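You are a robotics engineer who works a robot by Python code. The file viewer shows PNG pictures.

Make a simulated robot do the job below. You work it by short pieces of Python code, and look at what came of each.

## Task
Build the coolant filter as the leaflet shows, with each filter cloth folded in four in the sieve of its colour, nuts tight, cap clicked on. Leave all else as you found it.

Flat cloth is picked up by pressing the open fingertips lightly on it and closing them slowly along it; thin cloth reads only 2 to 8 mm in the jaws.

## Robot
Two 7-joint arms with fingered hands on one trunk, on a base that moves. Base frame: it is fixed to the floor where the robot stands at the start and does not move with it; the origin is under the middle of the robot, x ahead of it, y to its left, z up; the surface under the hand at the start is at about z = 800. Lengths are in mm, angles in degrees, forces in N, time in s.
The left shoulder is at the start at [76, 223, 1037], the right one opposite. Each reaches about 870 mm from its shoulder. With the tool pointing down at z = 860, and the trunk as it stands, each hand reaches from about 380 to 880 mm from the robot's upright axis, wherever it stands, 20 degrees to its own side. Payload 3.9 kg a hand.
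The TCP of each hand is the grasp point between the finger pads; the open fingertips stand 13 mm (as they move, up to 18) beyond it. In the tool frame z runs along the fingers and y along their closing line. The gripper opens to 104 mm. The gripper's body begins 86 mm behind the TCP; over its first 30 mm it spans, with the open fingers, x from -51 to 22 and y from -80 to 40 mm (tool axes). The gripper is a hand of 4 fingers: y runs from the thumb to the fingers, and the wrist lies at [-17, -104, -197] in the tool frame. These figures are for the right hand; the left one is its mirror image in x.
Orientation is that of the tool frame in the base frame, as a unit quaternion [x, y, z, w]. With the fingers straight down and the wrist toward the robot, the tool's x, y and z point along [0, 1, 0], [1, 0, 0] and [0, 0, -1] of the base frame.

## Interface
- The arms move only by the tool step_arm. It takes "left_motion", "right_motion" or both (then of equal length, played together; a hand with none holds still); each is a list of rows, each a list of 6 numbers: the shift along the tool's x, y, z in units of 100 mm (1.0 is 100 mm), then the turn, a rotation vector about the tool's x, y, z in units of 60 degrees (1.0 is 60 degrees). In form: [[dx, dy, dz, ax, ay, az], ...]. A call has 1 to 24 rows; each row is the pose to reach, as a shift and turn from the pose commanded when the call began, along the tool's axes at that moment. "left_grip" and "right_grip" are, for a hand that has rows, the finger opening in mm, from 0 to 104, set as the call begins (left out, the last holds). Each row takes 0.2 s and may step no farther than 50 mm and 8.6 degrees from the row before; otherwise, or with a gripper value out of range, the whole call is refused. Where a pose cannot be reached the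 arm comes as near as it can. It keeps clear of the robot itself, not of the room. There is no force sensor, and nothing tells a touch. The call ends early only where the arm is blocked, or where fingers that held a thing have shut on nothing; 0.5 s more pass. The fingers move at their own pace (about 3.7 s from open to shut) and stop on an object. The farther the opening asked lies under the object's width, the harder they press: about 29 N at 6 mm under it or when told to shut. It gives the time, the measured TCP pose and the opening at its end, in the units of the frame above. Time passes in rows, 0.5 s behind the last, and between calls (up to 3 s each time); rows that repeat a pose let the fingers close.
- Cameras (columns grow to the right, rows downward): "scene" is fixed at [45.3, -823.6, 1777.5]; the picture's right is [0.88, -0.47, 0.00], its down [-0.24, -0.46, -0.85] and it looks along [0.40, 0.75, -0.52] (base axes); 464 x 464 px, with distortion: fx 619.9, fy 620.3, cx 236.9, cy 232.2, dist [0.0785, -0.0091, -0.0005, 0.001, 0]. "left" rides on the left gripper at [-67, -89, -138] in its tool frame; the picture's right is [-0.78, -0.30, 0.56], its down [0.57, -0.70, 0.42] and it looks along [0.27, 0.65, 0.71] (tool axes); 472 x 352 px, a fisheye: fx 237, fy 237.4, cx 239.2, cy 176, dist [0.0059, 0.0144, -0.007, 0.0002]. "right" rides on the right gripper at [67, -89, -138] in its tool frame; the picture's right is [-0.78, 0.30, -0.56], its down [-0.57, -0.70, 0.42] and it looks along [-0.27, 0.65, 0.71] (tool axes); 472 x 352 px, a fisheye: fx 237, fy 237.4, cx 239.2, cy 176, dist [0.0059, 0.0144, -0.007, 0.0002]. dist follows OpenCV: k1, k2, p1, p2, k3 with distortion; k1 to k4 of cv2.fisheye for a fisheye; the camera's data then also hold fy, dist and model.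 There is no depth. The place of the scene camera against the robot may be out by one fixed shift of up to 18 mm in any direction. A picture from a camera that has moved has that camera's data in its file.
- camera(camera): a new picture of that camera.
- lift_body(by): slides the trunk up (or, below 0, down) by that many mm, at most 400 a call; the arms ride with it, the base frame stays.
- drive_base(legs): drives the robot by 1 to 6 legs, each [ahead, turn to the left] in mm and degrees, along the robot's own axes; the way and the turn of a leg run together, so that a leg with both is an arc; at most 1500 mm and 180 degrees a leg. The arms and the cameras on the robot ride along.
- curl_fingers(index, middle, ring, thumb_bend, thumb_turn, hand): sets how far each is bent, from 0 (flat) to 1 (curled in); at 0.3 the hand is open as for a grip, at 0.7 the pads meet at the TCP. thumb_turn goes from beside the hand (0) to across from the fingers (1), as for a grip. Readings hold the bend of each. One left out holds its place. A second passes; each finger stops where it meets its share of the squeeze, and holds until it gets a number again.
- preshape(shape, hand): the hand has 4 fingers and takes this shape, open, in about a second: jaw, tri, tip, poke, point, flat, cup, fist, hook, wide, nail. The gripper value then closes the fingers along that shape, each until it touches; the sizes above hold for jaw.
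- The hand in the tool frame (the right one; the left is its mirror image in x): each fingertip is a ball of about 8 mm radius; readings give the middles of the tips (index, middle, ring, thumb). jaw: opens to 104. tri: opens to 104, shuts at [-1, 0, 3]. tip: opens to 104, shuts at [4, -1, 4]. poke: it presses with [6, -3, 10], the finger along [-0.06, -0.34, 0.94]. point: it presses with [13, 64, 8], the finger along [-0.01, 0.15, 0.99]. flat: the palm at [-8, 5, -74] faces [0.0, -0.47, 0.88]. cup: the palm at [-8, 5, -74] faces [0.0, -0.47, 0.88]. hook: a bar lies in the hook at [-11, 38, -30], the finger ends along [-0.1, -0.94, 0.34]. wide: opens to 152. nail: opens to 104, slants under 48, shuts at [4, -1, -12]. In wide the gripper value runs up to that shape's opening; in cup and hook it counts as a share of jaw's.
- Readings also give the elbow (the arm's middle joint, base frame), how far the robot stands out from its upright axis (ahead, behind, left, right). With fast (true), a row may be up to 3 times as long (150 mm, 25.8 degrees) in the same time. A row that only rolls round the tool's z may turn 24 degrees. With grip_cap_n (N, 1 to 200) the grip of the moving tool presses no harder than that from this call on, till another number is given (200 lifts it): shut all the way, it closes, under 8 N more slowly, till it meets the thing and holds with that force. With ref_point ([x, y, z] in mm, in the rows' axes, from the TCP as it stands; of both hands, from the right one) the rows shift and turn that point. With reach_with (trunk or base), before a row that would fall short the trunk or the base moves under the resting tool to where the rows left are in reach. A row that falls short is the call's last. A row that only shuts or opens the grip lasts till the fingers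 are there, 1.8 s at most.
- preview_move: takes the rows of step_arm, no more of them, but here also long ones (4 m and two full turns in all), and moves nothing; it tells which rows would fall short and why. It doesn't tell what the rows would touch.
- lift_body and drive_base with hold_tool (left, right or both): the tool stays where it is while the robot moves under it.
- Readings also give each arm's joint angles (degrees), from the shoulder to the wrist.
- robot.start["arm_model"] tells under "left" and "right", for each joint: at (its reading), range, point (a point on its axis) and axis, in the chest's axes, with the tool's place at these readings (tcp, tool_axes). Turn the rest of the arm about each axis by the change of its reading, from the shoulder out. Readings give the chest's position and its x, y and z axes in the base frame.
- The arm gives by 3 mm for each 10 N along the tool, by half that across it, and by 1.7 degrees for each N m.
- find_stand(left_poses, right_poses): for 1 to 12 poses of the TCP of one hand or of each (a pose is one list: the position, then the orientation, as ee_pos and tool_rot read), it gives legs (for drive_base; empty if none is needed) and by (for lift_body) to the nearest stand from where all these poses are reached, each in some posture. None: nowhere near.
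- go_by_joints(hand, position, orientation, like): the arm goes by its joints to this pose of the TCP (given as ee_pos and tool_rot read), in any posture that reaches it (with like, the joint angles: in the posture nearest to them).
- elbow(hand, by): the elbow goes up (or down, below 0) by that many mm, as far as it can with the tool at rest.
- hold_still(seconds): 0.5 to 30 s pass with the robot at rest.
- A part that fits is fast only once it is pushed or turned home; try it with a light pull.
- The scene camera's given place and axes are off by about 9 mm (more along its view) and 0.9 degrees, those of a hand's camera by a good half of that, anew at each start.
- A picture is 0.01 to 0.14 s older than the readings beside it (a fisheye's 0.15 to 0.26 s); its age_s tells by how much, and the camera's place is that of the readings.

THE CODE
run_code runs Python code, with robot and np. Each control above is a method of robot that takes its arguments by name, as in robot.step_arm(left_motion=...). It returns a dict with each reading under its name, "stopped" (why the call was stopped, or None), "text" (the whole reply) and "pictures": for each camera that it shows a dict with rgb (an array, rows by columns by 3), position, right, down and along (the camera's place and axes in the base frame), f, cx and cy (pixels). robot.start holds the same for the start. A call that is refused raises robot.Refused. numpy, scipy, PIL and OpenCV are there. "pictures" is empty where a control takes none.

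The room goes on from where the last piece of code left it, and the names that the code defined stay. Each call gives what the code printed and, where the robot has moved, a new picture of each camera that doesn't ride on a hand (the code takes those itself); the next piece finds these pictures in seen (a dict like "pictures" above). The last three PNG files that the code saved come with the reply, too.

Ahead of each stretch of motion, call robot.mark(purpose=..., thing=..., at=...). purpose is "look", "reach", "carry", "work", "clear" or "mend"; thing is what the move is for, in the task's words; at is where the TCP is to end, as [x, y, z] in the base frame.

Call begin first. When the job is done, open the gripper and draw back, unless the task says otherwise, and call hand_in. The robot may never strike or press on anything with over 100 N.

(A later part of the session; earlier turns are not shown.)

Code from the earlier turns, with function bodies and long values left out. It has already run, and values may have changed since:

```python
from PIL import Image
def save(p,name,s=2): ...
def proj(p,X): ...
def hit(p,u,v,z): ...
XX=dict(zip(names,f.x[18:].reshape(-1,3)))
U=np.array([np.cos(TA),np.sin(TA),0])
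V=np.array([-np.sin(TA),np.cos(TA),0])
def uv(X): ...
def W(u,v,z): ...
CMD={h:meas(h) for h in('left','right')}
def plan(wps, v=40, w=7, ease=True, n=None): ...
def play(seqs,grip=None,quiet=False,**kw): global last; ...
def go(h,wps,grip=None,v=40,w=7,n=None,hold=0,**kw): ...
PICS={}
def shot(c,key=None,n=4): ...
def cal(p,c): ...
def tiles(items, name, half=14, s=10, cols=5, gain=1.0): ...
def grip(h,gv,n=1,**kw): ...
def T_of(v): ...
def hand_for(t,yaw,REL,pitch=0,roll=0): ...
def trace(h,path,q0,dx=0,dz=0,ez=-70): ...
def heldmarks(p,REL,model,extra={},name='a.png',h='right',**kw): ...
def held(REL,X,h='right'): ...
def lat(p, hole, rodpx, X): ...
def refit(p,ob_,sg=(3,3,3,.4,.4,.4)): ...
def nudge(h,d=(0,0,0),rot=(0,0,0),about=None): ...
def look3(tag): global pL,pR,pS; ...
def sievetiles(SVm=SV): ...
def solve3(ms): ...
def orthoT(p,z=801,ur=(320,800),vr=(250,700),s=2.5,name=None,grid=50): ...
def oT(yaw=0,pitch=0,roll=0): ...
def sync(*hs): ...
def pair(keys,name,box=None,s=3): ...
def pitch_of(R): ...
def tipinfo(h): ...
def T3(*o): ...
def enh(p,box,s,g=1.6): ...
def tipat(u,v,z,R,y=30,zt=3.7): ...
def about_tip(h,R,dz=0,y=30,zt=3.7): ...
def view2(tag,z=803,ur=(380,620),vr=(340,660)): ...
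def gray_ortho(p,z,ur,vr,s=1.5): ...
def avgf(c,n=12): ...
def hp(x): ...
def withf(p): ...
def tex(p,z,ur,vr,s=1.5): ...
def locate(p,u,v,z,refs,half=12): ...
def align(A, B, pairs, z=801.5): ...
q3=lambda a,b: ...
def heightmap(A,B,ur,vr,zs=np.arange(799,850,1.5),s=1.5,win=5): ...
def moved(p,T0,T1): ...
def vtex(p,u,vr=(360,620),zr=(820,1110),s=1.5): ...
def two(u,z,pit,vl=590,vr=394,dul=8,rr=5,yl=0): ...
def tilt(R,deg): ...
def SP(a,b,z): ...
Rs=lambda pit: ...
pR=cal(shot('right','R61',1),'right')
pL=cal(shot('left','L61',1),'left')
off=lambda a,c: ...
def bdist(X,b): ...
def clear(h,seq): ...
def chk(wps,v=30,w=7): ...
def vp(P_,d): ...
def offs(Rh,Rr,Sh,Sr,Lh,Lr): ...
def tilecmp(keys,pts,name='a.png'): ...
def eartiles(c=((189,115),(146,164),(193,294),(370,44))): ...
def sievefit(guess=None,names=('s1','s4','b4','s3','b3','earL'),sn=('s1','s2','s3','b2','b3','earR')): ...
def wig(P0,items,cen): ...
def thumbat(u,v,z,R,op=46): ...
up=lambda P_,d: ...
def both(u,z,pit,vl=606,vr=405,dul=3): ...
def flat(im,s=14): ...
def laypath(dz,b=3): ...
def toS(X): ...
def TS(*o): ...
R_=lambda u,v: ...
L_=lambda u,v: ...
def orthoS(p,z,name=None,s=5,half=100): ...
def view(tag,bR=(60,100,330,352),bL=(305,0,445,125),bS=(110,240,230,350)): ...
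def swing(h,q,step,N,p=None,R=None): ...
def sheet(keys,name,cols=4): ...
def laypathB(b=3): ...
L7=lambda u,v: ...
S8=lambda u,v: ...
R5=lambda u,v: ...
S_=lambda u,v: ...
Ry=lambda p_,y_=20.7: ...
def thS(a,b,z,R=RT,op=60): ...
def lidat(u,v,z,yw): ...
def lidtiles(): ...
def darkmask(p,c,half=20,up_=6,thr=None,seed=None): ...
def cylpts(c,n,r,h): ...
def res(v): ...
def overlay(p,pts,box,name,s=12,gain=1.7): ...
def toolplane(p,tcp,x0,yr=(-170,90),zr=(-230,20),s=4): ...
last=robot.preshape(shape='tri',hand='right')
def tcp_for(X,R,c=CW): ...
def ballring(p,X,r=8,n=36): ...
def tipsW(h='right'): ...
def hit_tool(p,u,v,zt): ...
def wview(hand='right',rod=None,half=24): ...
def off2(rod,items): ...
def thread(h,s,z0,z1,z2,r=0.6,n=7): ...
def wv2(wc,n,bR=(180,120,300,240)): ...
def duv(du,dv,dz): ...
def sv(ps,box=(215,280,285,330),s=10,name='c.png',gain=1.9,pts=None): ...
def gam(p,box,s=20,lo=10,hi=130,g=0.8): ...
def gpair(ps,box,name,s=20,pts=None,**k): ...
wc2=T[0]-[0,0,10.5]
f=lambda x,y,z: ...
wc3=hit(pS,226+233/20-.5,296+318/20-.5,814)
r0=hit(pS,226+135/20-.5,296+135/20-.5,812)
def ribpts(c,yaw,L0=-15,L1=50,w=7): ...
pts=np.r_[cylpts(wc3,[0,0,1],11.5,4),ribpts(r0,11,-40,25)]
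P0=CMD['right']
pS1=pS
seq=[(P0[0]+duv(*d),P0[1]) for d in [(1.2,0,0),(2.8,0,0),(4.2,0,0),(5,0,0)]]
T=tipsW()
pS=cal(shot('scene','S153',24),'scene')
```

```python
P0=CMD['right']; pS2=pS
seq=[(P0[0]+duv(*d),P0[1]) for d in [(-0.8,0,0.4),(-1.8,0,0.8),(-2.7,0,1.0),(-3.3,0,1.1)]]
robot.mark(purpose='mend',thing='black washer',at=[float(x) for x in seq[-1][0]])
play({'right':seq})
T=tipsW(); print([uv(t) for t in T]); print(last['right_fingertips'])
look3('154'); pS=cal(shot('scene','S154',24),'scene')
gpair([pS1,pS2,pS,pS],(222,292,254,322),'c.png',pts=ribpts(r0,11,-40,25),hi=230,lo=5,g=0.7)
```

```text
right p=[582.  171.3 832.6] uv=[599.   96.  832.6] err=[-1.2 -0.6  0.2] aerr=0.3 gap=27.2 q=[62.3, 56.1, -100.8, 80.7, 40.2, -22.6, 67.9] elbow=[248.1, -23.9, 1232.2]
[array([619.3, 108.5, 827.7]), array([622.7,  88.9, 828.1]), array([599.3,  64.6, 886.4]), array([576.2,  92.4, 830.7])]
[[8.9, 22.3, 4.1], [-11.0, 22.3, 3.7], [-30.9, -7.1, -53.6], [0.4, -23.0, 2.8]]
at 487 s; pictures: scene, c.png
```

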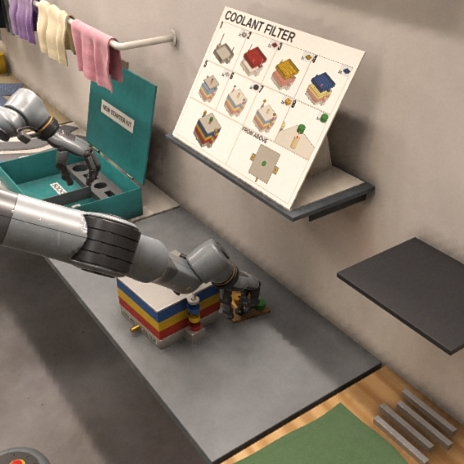

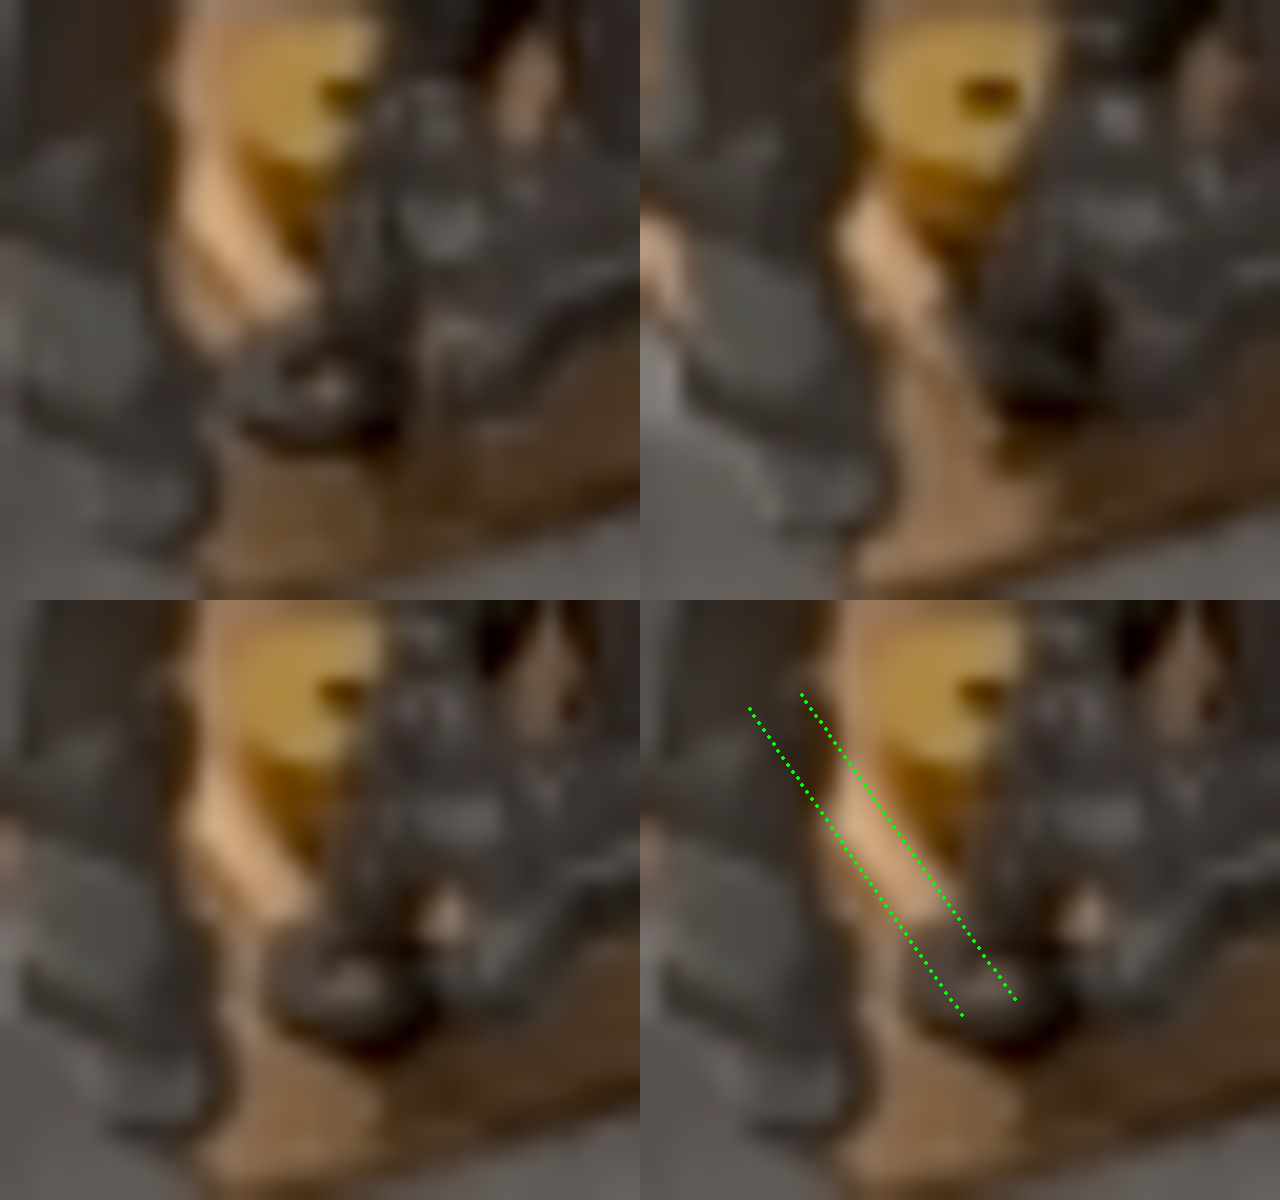

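```python
for z in (816,818,819.5): print(z,uv(hit(pS,222+350/20-.5,292+385/20-.5,z)))
Image.fromarray(enh(pS,(215,280,280,330),16)).save('c.png')
Image.fromarray(enh(pL,(280,0,360,90),10)).save('a.png')
corner=W(570,126.8,911.5); e2=W(510.8,121.6,911.5)
for yaw,pit,rol in [(5,-2,0),(8,0,0),(8,0,3),(10,0,3),(10,0,-3),(12,0,4)]:
    R=oT(yaw,pit,rol); G=tcp_for(W(616,107,817),R,[-0.6,0.3,3.0])
    print(yaw,pit,rol,(R.T@(corner-G[0])).round(1),(R.T@(e2-G[0])).round(1),uv(G[0]+R@[-17,-104,-197]))
```

```text
816 [614.3 108.8 816. ]
818 [612.9 106.8 818. ]
819.5 [611.9 105.3 819.5]
5 -2 0 [ 23.1 -47.1 -89.9] [  23.1 -106.5  -87.8] [ 520.5   82.2 1020.5]
8 0 0 [ 25.4 -42.5 -91.5] [  28.5 -101.8  -91.5] [ 515.    76.2 1017. ]
8 0 3 [ 30.3 -42.5 -90. ] [  33.4 -101.8  -89.8] [ 516.5   65.9 1015.9]
10 0 3 [ 31.8 -41.6 -89.9] [  36.9 -100.8  -89.7] [ 517.9   62.5 1015.9]
10 0 -3 [ 21.9 -41.6 -92.8] [  27.1 -100.8  -93.1] [ 514.3   83.1 1017.6]
12 0 4 [ 34.9 -40.6 -89.3] [ 42.1 -99.6 -88.7] [ 520.3   55.7 1015.4]
at 487 s; pictures: c.png, a.png
```

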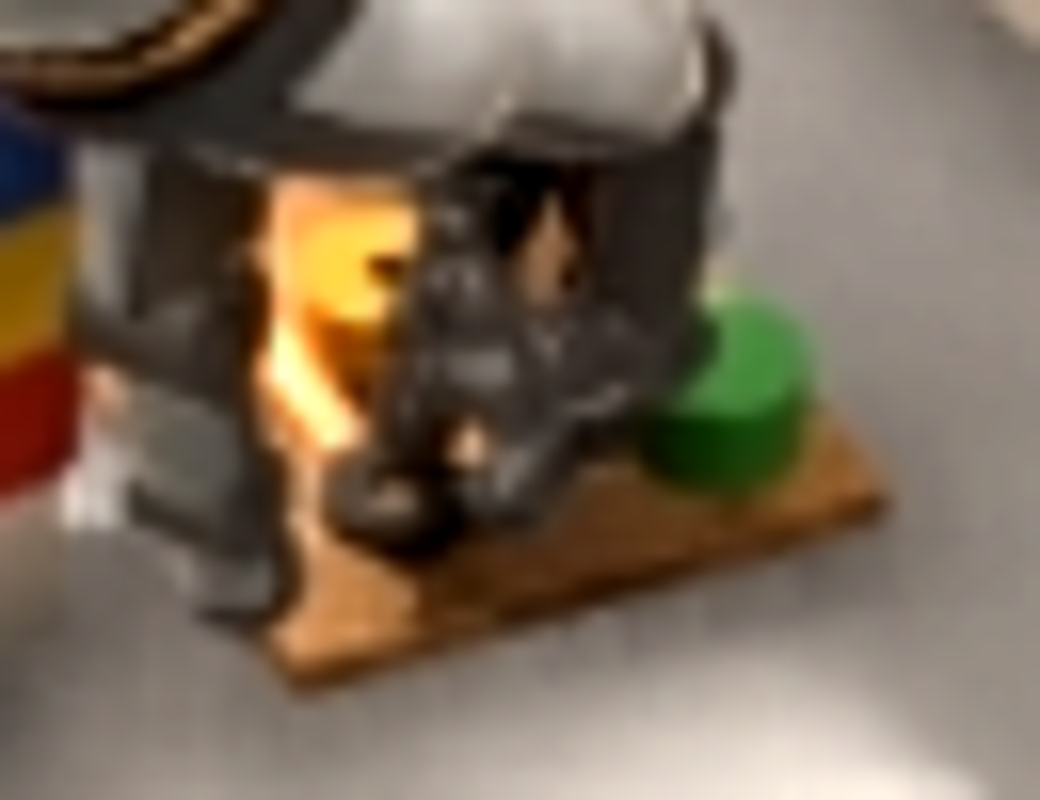

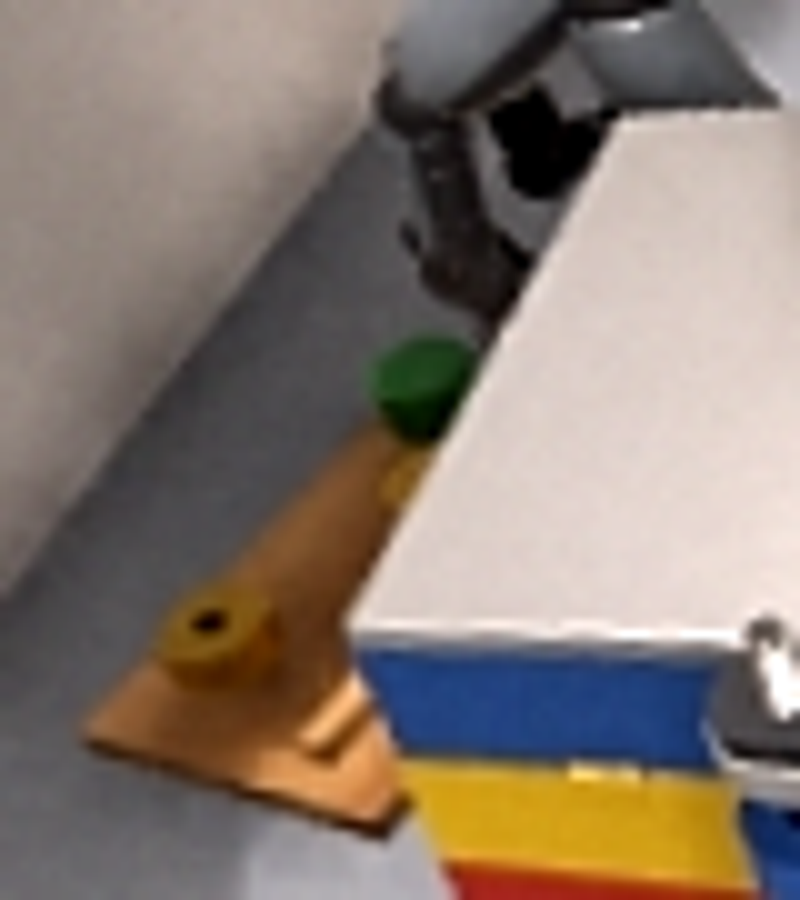

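```python
RW=oT(9,0,3); cW=np.array([-0.6,0.3,3.0])
Gw=tcp_for(W(613.5,107,816.3)+[0.6,1.0,0.5],RW,cW)
P0=CMD['right']
robot.mark(purpose='reach',thing='black washer',at=[float(x) for x in Gw[0]])
seq=[up(P0,2),up(P0,5.5)]
CMDs=CMD['right']; CMD['right']=seq[-1]
s2=plan({'right':[(0.5*(P0[0]+Gw[0])*[1,1,0]+[0,0,841],oT(9.5,-1,1.5)),up(Gw,14)]},6,3)['right']; CMD['right']=CMDs
play({'right':seq+s2})
T=tipsW(); print([uv(t) for t in T]); print(last['right_fingertips'])
look3('155'); pS=cal(shot('scene','S155',24),'scene')
wc=W(613.5,107,816.3)
gpair([pS,pS],(222,288,258,322),'c.png',pts=np.r_[cylpts(wc,[0,0,1],11.5,4),ballring(pS,T[0],8),ballring(pS,T[1],8),ballring(pS,T[3],8)],hi=230,lo=5,g=0.7)
Image.fromarray(enh(pR,(120,100,360,330),4)).save('a.png')
```

```text
right p=[595.  183.8 833.5] uv=[613.5 106.7 833.5] err=[-0.1 -1.6 -0.3] aerr=0.2 gap=27.2 q=[61.6, 54.1, -99.8, 77.5, 39.0, -19.7, 70.7] elbow=[250.8, -17.9, 1224.9]
[array([634.2, 119.1, 829.8]), array([637.2,  99.5, 829.2]), array([611.8,  72.5, 885.5]), array([590.7, 103.7, 830.8])]
[[8.9, 22.3, 4.1], [-11.0, 22.3, 3.7], [-30.9, -7.1, -53.6], [0.4, -23.0, 2.8]]
at 489 s; pictures: scene, c.png, a.png
```

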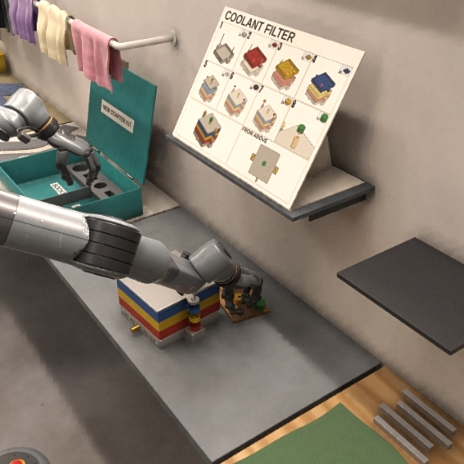

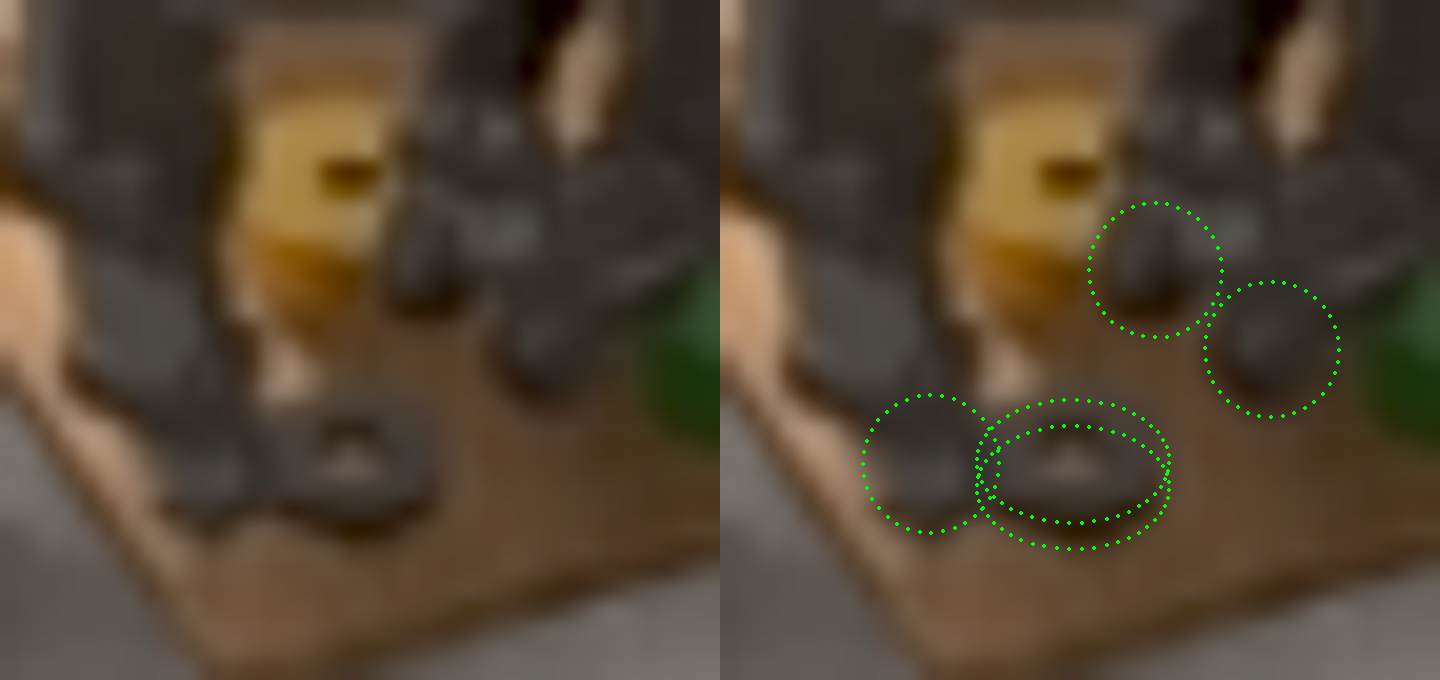

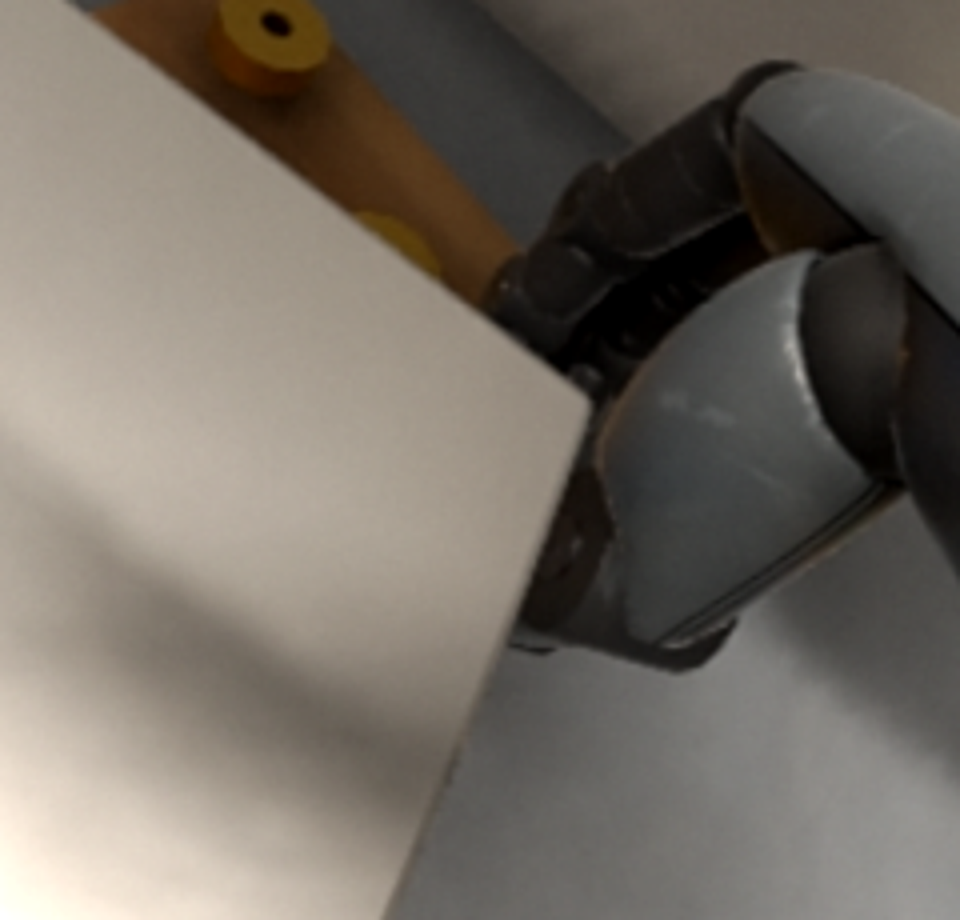

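```python
Gw2=(Gw[0]+duv(0.3,0.9,0.2),Gw[1])
robot.mark(purpose='reach',thing='black washer',at=[float(x) for x in Gw2[0]])
go('right',[Gw2],v=5)
T=tipsW(); print([uv(t) for t in T]); print(last['right_fingertips'])
pS=cal(shot('scene','S156',16),'scene')
gpair([pS,pS],(222,288,258,322),'c.png',pts=np.r_[cylpts(wc,[0,0,1],11.5,4),ballring(pS,T[0],8),ballring(pS,T[1],8),ballring(pS,T[3],8)],hi=230,lo=5,g=0.7)
```

```text
right p=[594.9 185.  819.8] uv=[613.6 107.9 819.8] err=[-0.4 -1.4 -0.2] aerr=0.2 gap=27.2 q=[59.9, 52.3, -99.0, 74.9, 37.8, -18.9, 70.9] elbow=[250.1, -13.0, 1214.1]
[array([634.2, 120.3, 816.1]), array([637.3, 100.7, 815.5]), array([611.8,  73.7, 871.8]), array([590.8, 104.9, 817.1])]
[[8.9, 22.3, 4.1], [-11.0, 22.3, 3.7], [-30.9, -7.1, -53.6], [0.4, -23.0, 2.8]]
at 490 s; pictures: scene, c.png
```

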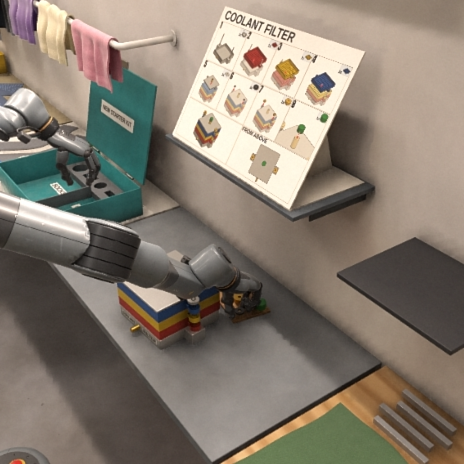

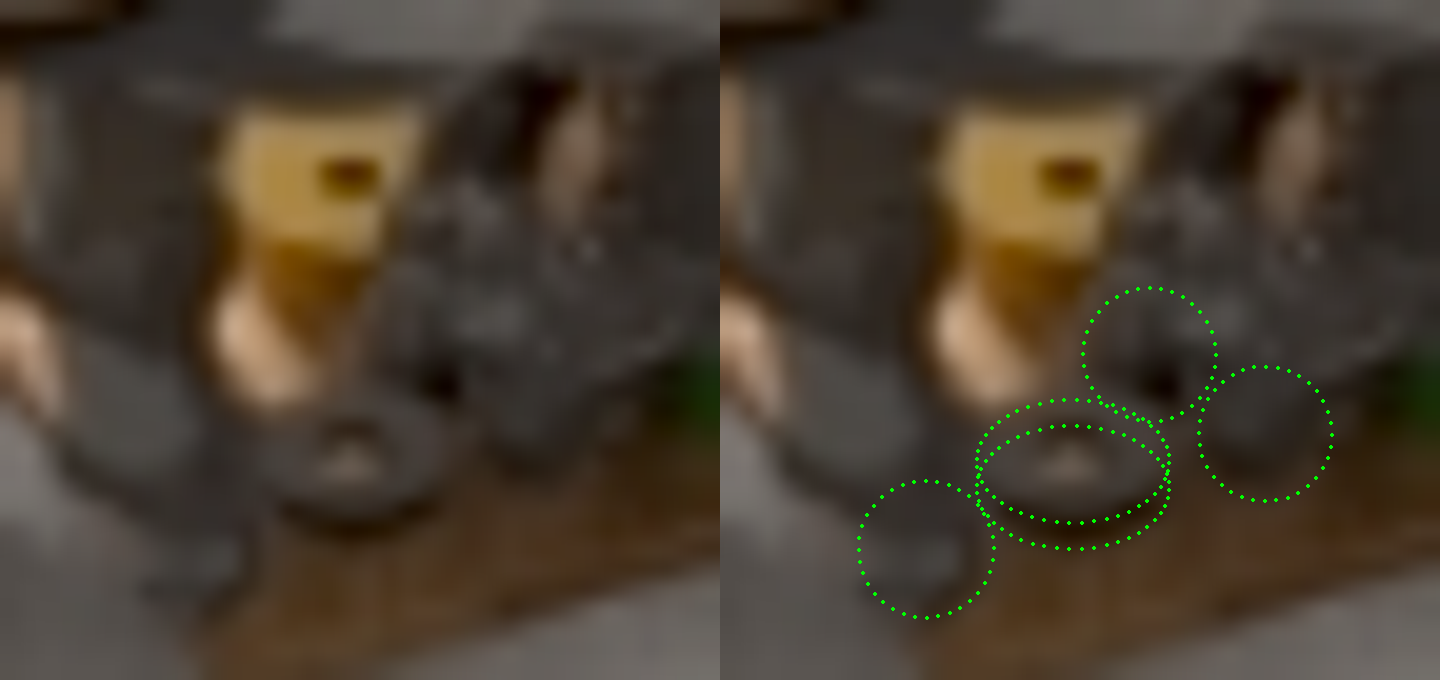

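```python
grip('right',0,n=1,grip_cap_n=12)
print(last['right_fingertips'],last['right_bend'])
T=tipsW(); pS=cal(shot('scene','S157',16),'scene')
gpair([pS,pS],(222,288,258,322),'c.png',pts=np.r_[cylpts(wc,[0,0,1],11.5,4),ballring(pS,T[0],8),ballring(pS,T[1],8),ballring(pS,T[3],8)],hi=230,lo=5,g=0.7)
```

```text
right p=[594.6 184.8 819.5] uv=[613.3 107.7 819.5] err=[-0.7 -1.6 -0.5] aerr=0.2 gap=16.0 q=[59.8, 52.3, -99.0, 75.0, 37.7, -19.0, 71.0] elbow=[250.1, -13.0, 1213.0]
[[8.3, 14.4, 4.4], [-10.5, 15.4, 3.5], [-29.7, -7.4, -57.8], [-0.5, -14.8, 2.4]] [0.65, 0.64, 0.98, 0.64, 1.0]
at 491 s; pictures: scene, c.png
```

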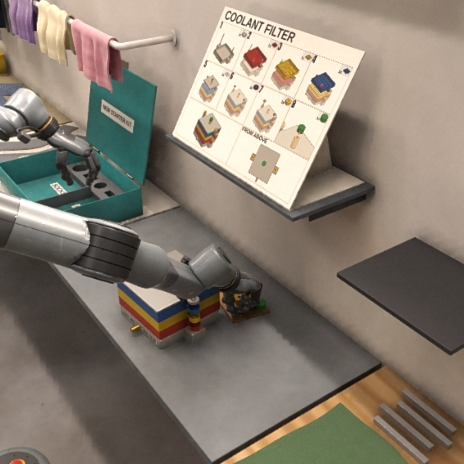

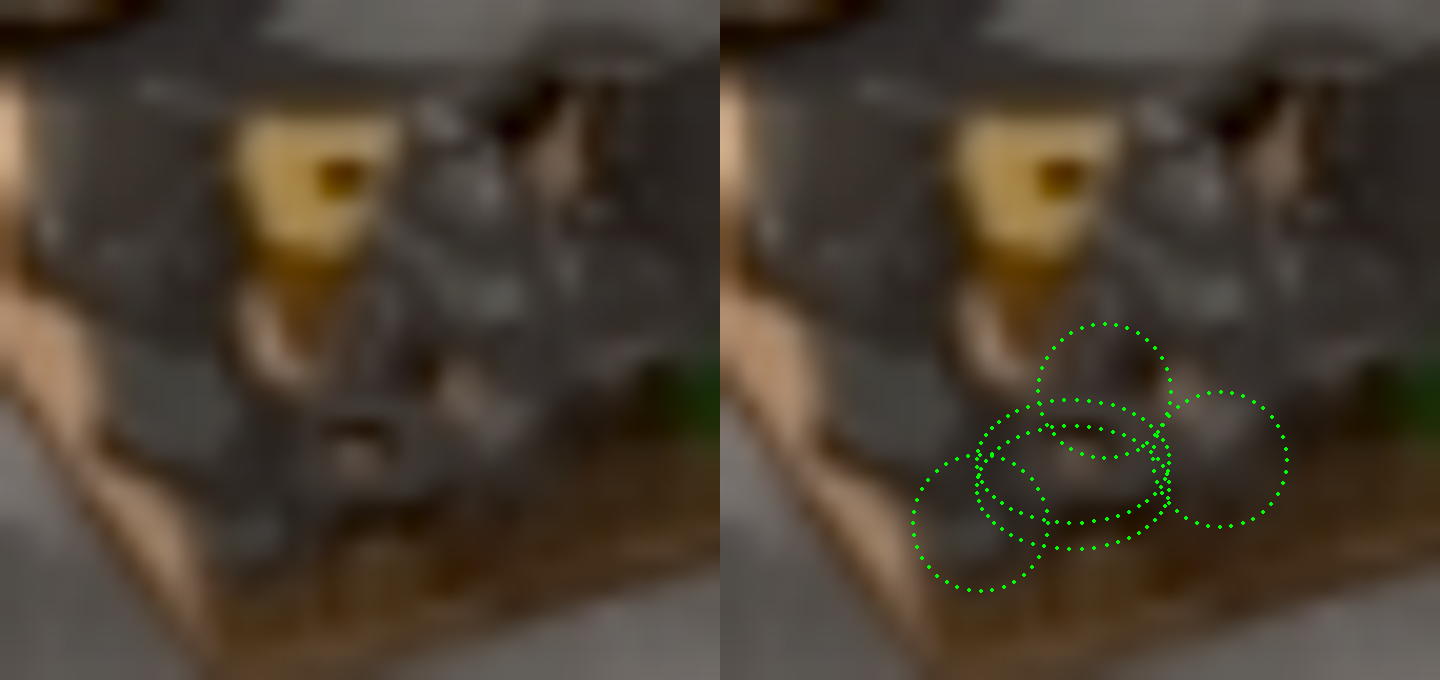

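```python
rR=np.array(XX['rRt']); print(uv(rR))
RP=oT(9,0,2)
cH=np.array([-1.0,0.5,2.0])
H=tcp_for(rR+[0.5,1.0,10],RP,cH)
P0=CMD['right']
wps=[up(P0,14),(W(606,98,880),P0[1]),(W(565,88,936),RP),(W(520,95,947),RP),H]
chk({'right':wps})
robot.mark(purpose='carry',thing='black washer',at=[float(x) for x in H[0]])
go('right',wps,v=22,hold=1)
print(last['right_fingertips'])
look3('158')
wview('right',rR)
save(pR,'b.png',2)
```

```text
[487.9 103.  928.8]
right close: {('thumbbase', 'stack'): -11}
9 rows; every row is in reach
right fingertips at the last pose, as now bent (base frame): [[482.0, 177.0, 937.0], [487.0, 159.0, 936.0], [472.0, 133.0, 998.0], [456.0, 161.0, 939.0]]
right p=[470.2 165.2 941.2] uv=[487.4 104.1 941.2] err=[-0.4 -0.7  0.4] aerr=0.3 gap=15.6 q=[63.3, 83.8, -97.9, 120.3, 27.4, -33.6, 79.8] elbow=[167.9, -109.0, 1308.9]
[[8.3, 14.4, 4.4], [-10.5, 15.4, 3.5], [-30.0, -4.6, -63.3], [-0.7, -16.1, 1.9]]
held [471.9 162.3 937.8] rod [470.8 164.2 928.8]
R [246.5 218. ] [236.7 221.3]
L [377.7  -5.3] [379.2   0.1]
S [193.9 289.4] [193.3 293.1]
at 494 s; pictures: scene, a.png, b.png
```

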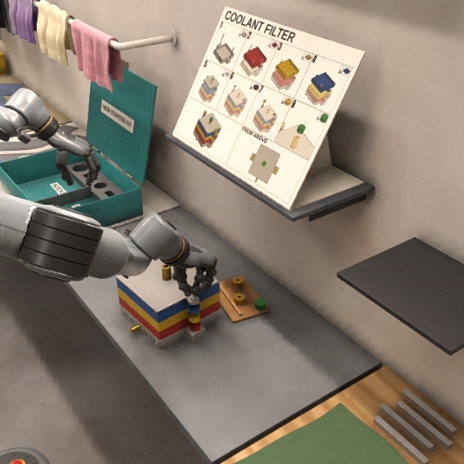

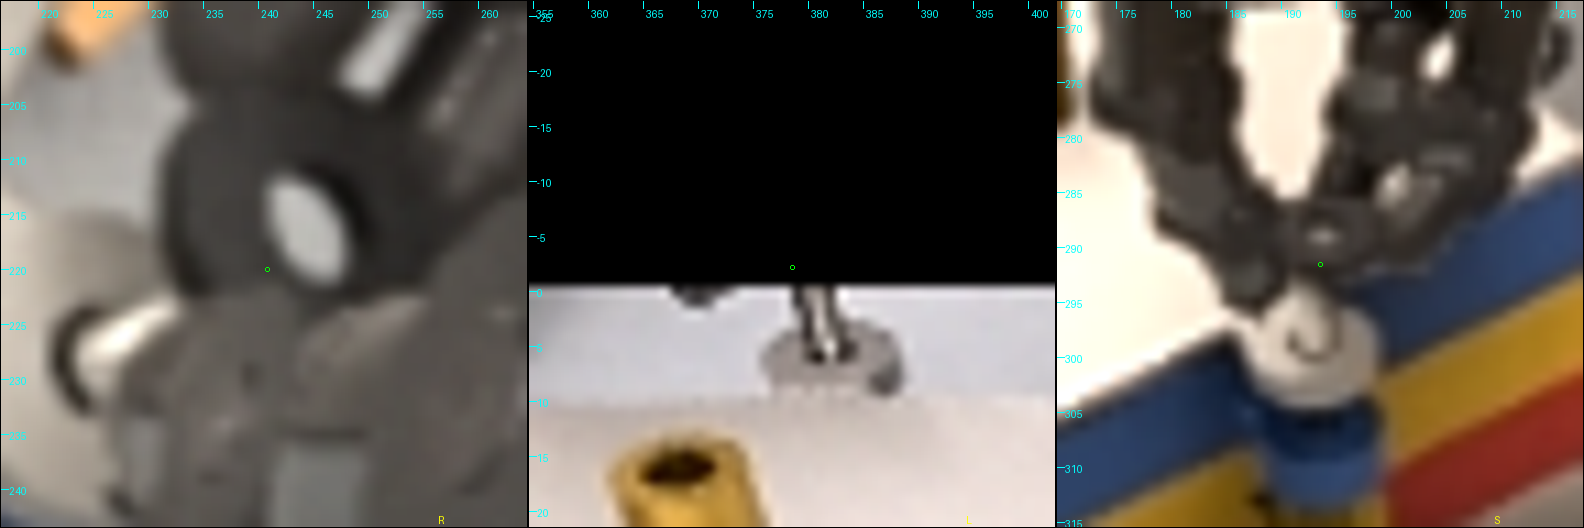

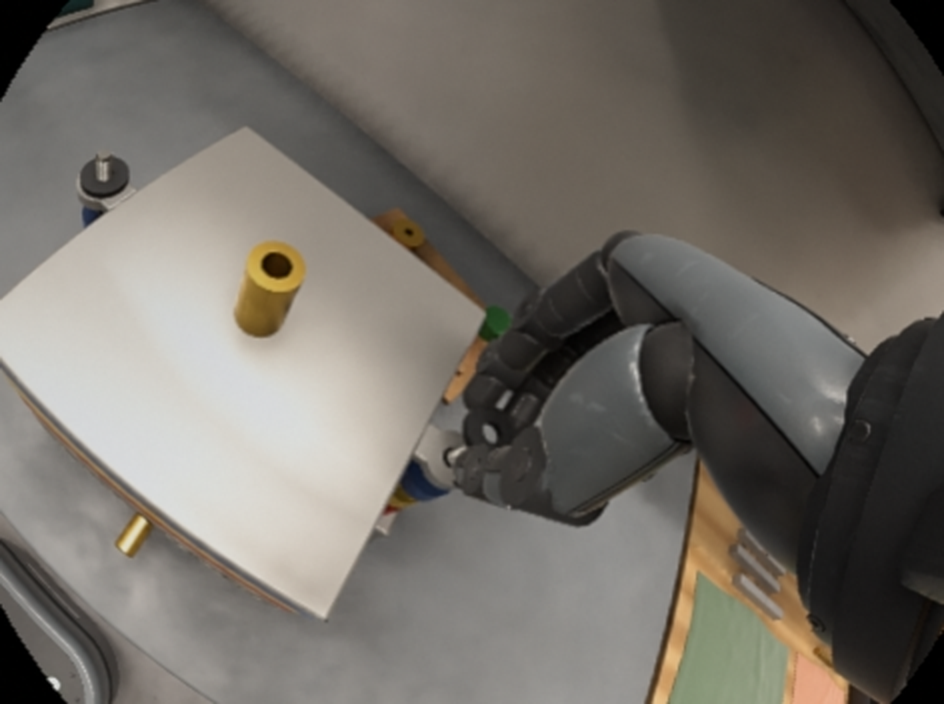

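```python
pS=cal(shot('scene','S158',24),'scene')
axis=np.array([rR+[0,0,d] for d in np.arange(-60,16,2.)])
ims=[overlay(pR,axis,(212,200,262,245),None,s=15,gain=1.5),overlay(pS,axis,(180,280,208,325),None,s=15,gain=1.2)]
o=Image.new('RGB',(ims[0].width+ims[1].width,ims[0].height)); o.paste(ims[0],(0,0)); o.paste(ims[1],(ims[0].width,0)); o.save('a.png')
tiles([('R',pR,(232,223)),('S',pS,(193,294))],'b.png',half=16,s=22,cols=2,gain=1.3)
s=off2(rR,[(pR,(244.4,216.3),[(226.3,228.2),(230,225.3)],1.0),(pS,(193.7,289.0),[(193.0,298.6),(192.8,295)],0.7)])
```

```text
[1.23 0.59] [0.308 0.951]
[-2.53 -2.59] [-0.923  0.384]
off by [2.8  0.05]
at 494 s; pictures: a.png, b.png
```

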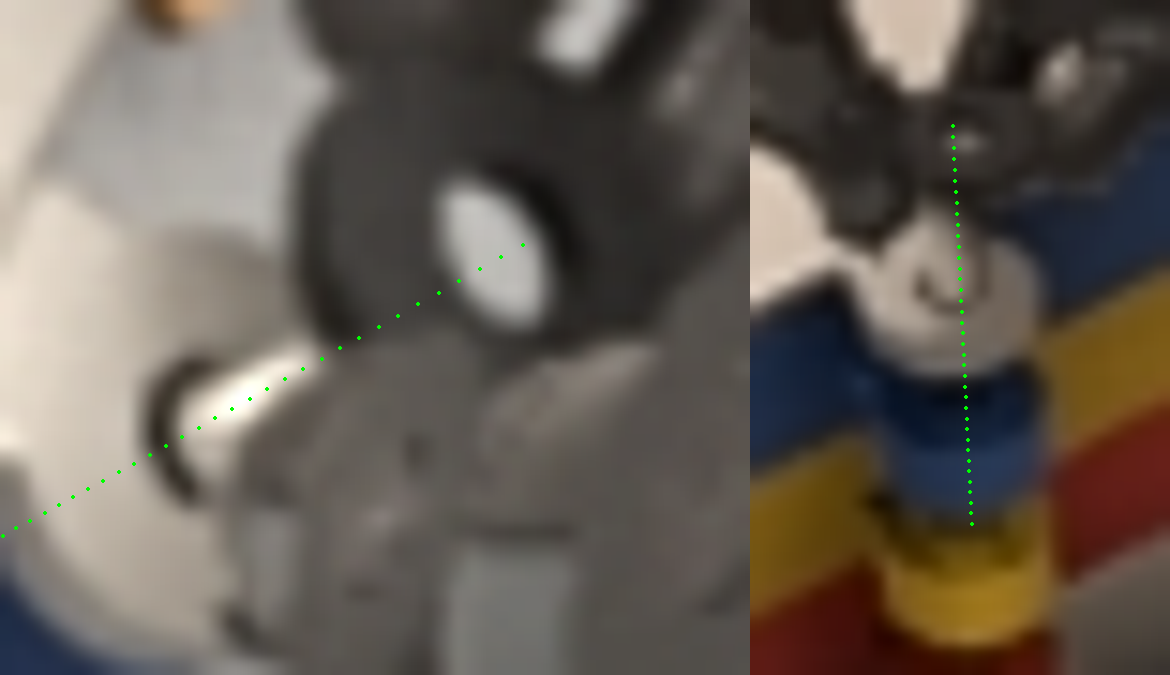

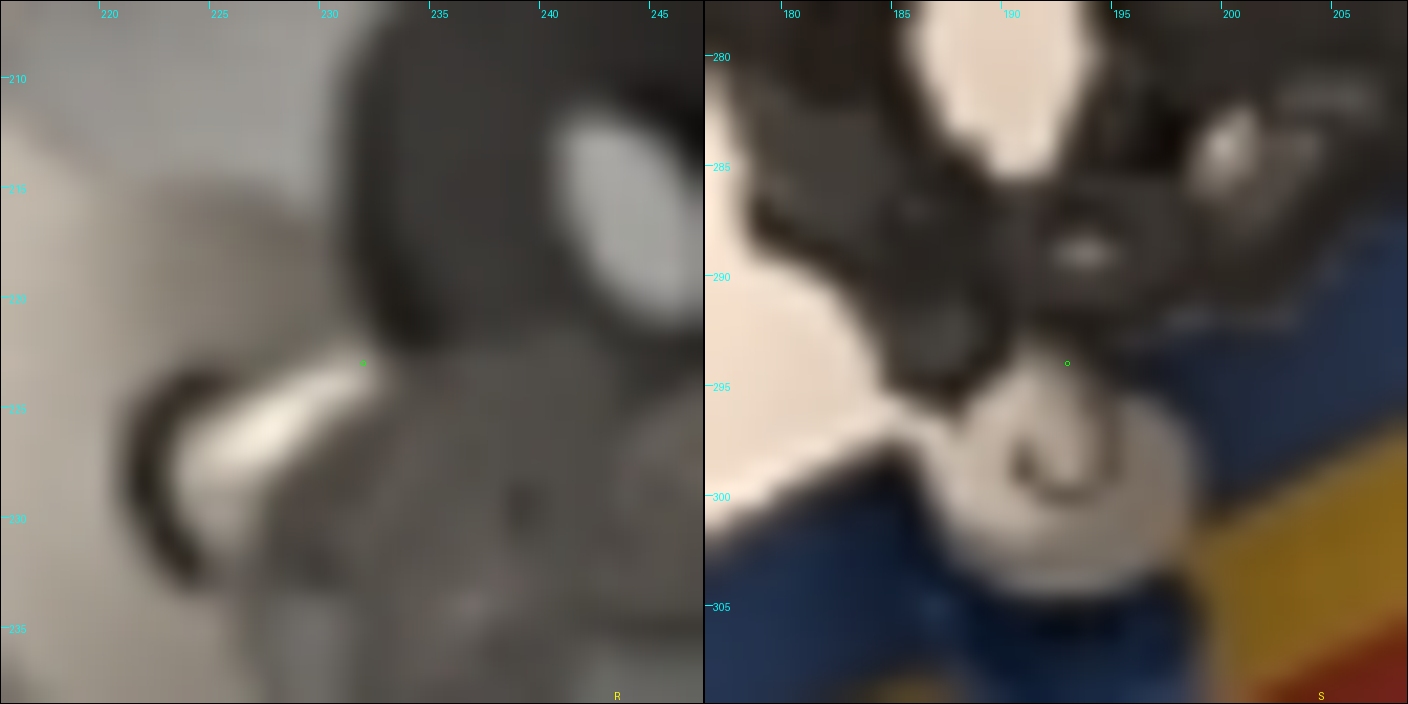

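```python
P0=CMD['right']
robot.mark(purpose='carry',thing='black washer',at=[float(x) for x in P0[0]+[-2.1,0,-25]])
play({'right':[(P0[0]+[-1.2,0,-2.0],P0[1]),(P0[0]+[-2.2,0,-4.5],P0[1]),(P0[0]+[-2.2,0,-5.5],P0[1])]})
look3('159'); pS=cal(shot('scene','S159',24),'scene')
tiles([('R',pR,(238,221)),('S',pS,(193,294))],'b.png',half=18,s=20,cols=2,gain=1.3)
print(proj(pR,[rR+[0,0,d] for d in (-14.5,0,5)]).round(1))
```

```text
right p=[467.5 164.8 934.8] uv=[484.7 104.1 934.8] err=[-0.9 -1.1 -0.5] aerr=0.3 gap=15.6 q=[62.2, 83.5, -97.7, 119.9, 26.0, -33.4, 80.6] elbow=[168.0, -108.9, 1306.0]
[[232.7 222. ]
 [242.1 216.7]
 [245.5 214.6]]
at 495 s; pictures: scene, b.png
```

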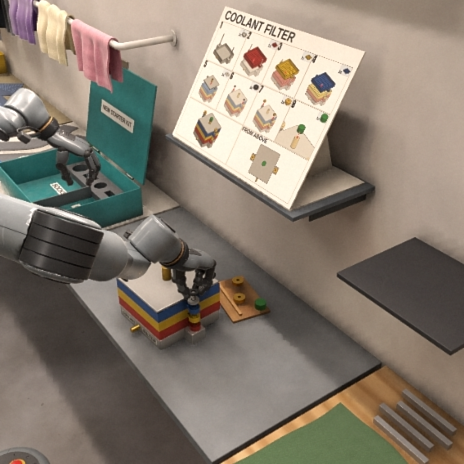

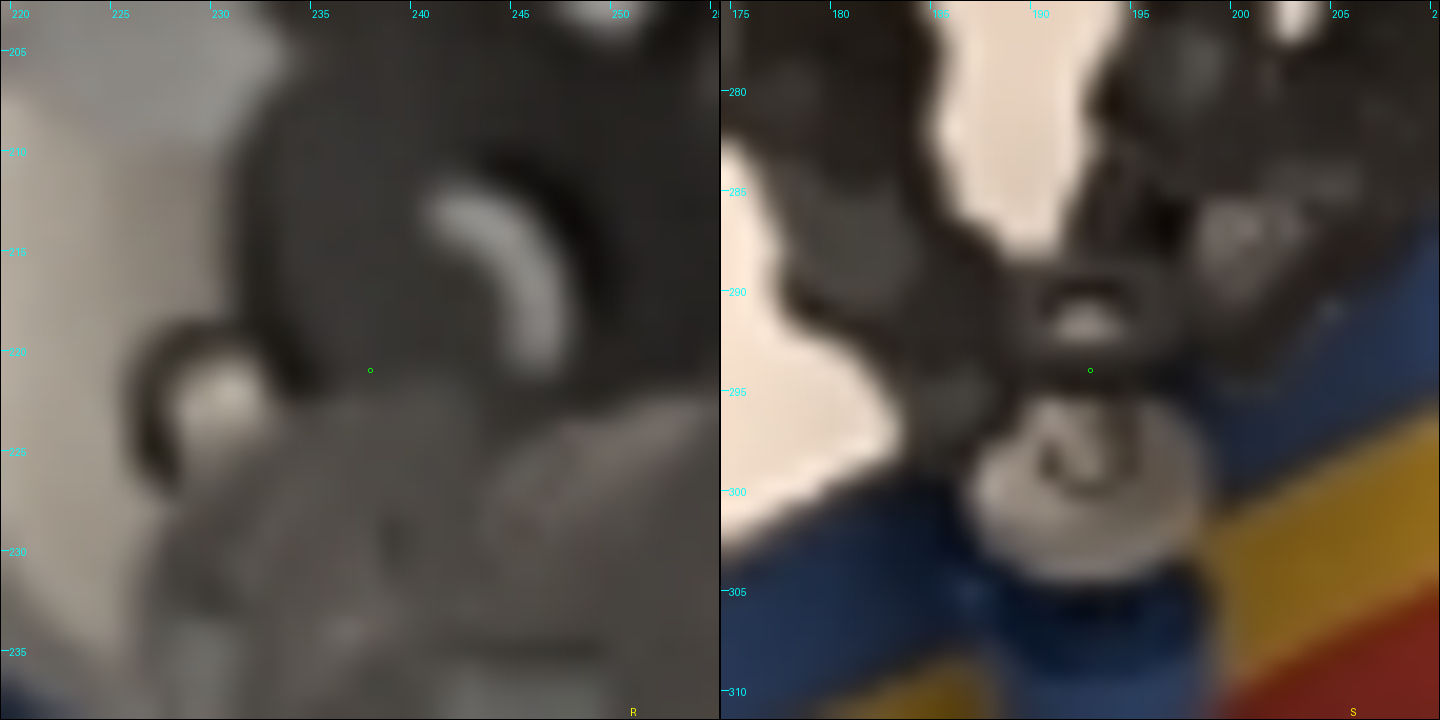

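```python
P0=CMD['right']
s=np.array([0.0,0.2])
items=[(0.1,-0.1,-1.5,0),(0.4,0,-3,0),(0,0.2,-4.3,0),(-0.1,-0.4,-5.6,0),(0.2,-0.1,-7.5,0),(0.2,-0.1,-10,0),(0.2,-0.1,-12,0),(0.2,-0.1,-13,0)]
play({'right':wig(P0,items,P0[0])})
print(last['right_fingertips'])
look3('160')
tiles([('R',pR,(242,217)),('L',pL,(380,10)),('S',pS,(193,294))],'b.png',half=20,s=13,cols=3,gain=1.4)
```

```text
right p=[467.6 164.8 922.1] uv=[484.8 104.  922.1] err=[-1.  -1.  -0.2] aerr=0.3 gap=15.6 q=[62.2, 82.1, -99.4, 118.2, 23.3, -32.4, 83.0] elbow=[173.0, -105.8, 1301.0]
[[8.3, 14.4, 4.4], [-10.5, 15.4, 3.5], [-30.0, -4.6, -63.3], [-0.7, -16.1, 1.9]]
at 497 s; pictures: scene, b.png
```

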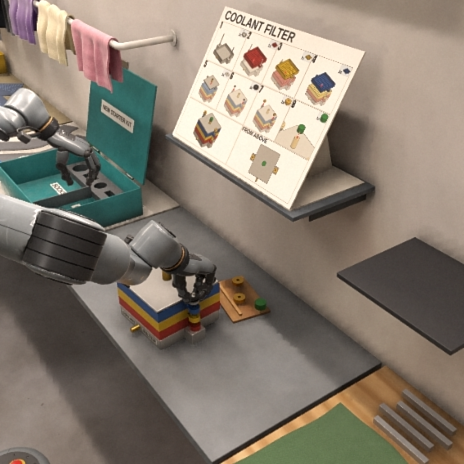

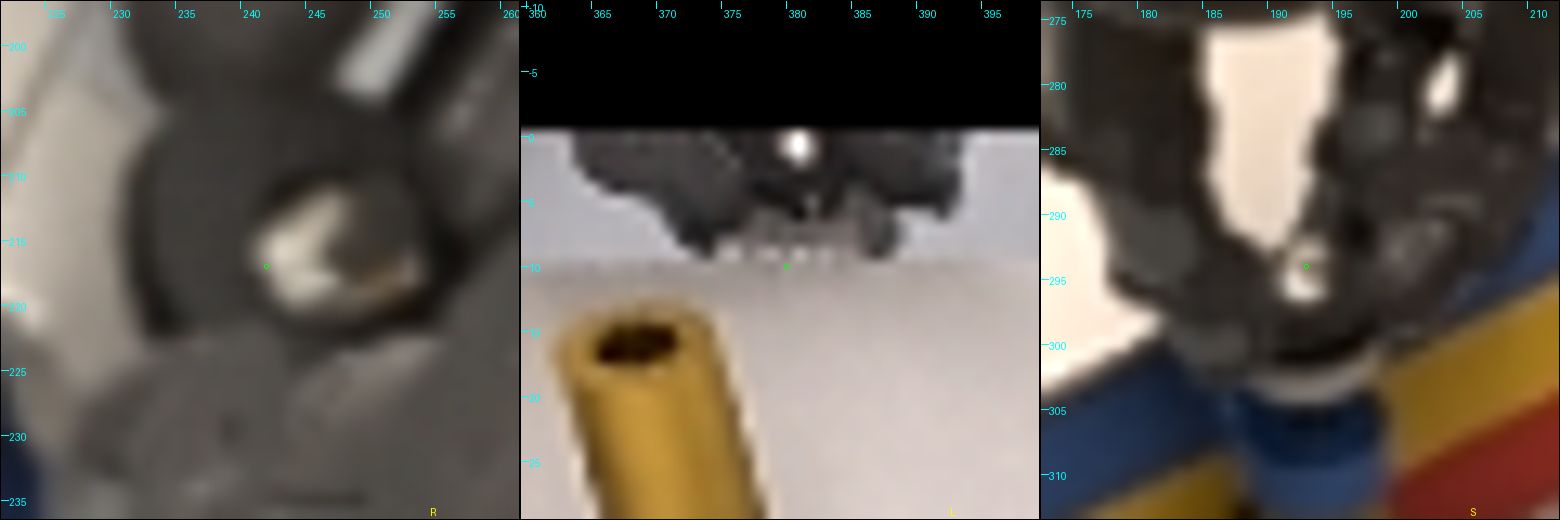

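```python
P0=CMD['right']
robot.mark(purpose='clear',thing='black washer',at=[float(x) for x in P0[0]+[0,0,30]])
seq=[P0]*5+[up(P0,d) for d in (2,7,15,24,30)]
play({'right':seq},{'right':28})
look3('161')
tiles([('R',pR,proj(pR,rR-[0,0,8])[0]),('L',pL,(380,10)),('S',pS,(193,296))],'b.png',half=20,s=13,cols=3,gain=1.4)
save(pR,'a.png',2)
print([ (j['range']) for j in robot.start['arm_model']['right']['joints']] if 'joints' in robot.start['arm_model']['right'] else robot.start['arm_model']['right'])
```

```text
right p=[467.5 165.3 952.1] uv=[484.7 104.6 952.1] err=[-1.1 -0.5 -0.2] aerr=0.3 gap=28.6 q=[65.8, 85.3, -99.2, 122.1, 29.0, -34.0, 79.2] elbow=[165.0, -110.1, 1317.9]
{'at': [92.12, 54.88, -63.3, 86.1, -107.32, 81.53, -128.73], 'range': [[-66.0, 170.0], [-23.0, 147.0], [-147.0, 147.0], [2.0, 144.0], [-164.0, 164.0], [-115.0, 115.0], [-172.0, 172.0]], 'point': [[69.8, -153.6, 0.1], [90.3, -216.9, 20.4], [158.9, -266.8, 38.5], [334.8, -359.0, 87.9], [420.6, -293.4, 121.2], [516.8, -75.8, 151.3], [549.7, -75.7, 107.2]], 'axis': [[-0.0001, -0.9554, 0.2954], [0.0372, -0.2952, -0.9547], [0.7908, -0.5754, 0.2087], [-0.3078, -0.079, 0.9482], [0.5816, 0.7731, 0.2532], [-0.6273, 0.6244, -0.4655], [0.5979, 0.0031, -0.8015]], 'slides': [False, False, False, False, False, False, False], 'tcp': [620.3, -58.4, -45.8], 'tool_axes': [[-0.0032, 1.0, 0.0015], [1.0, 0.0032, -0.0049], [-0.0049, 0.0015, -1.0]]}
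at 500 s; pictures: scene, b.png, a.png
```

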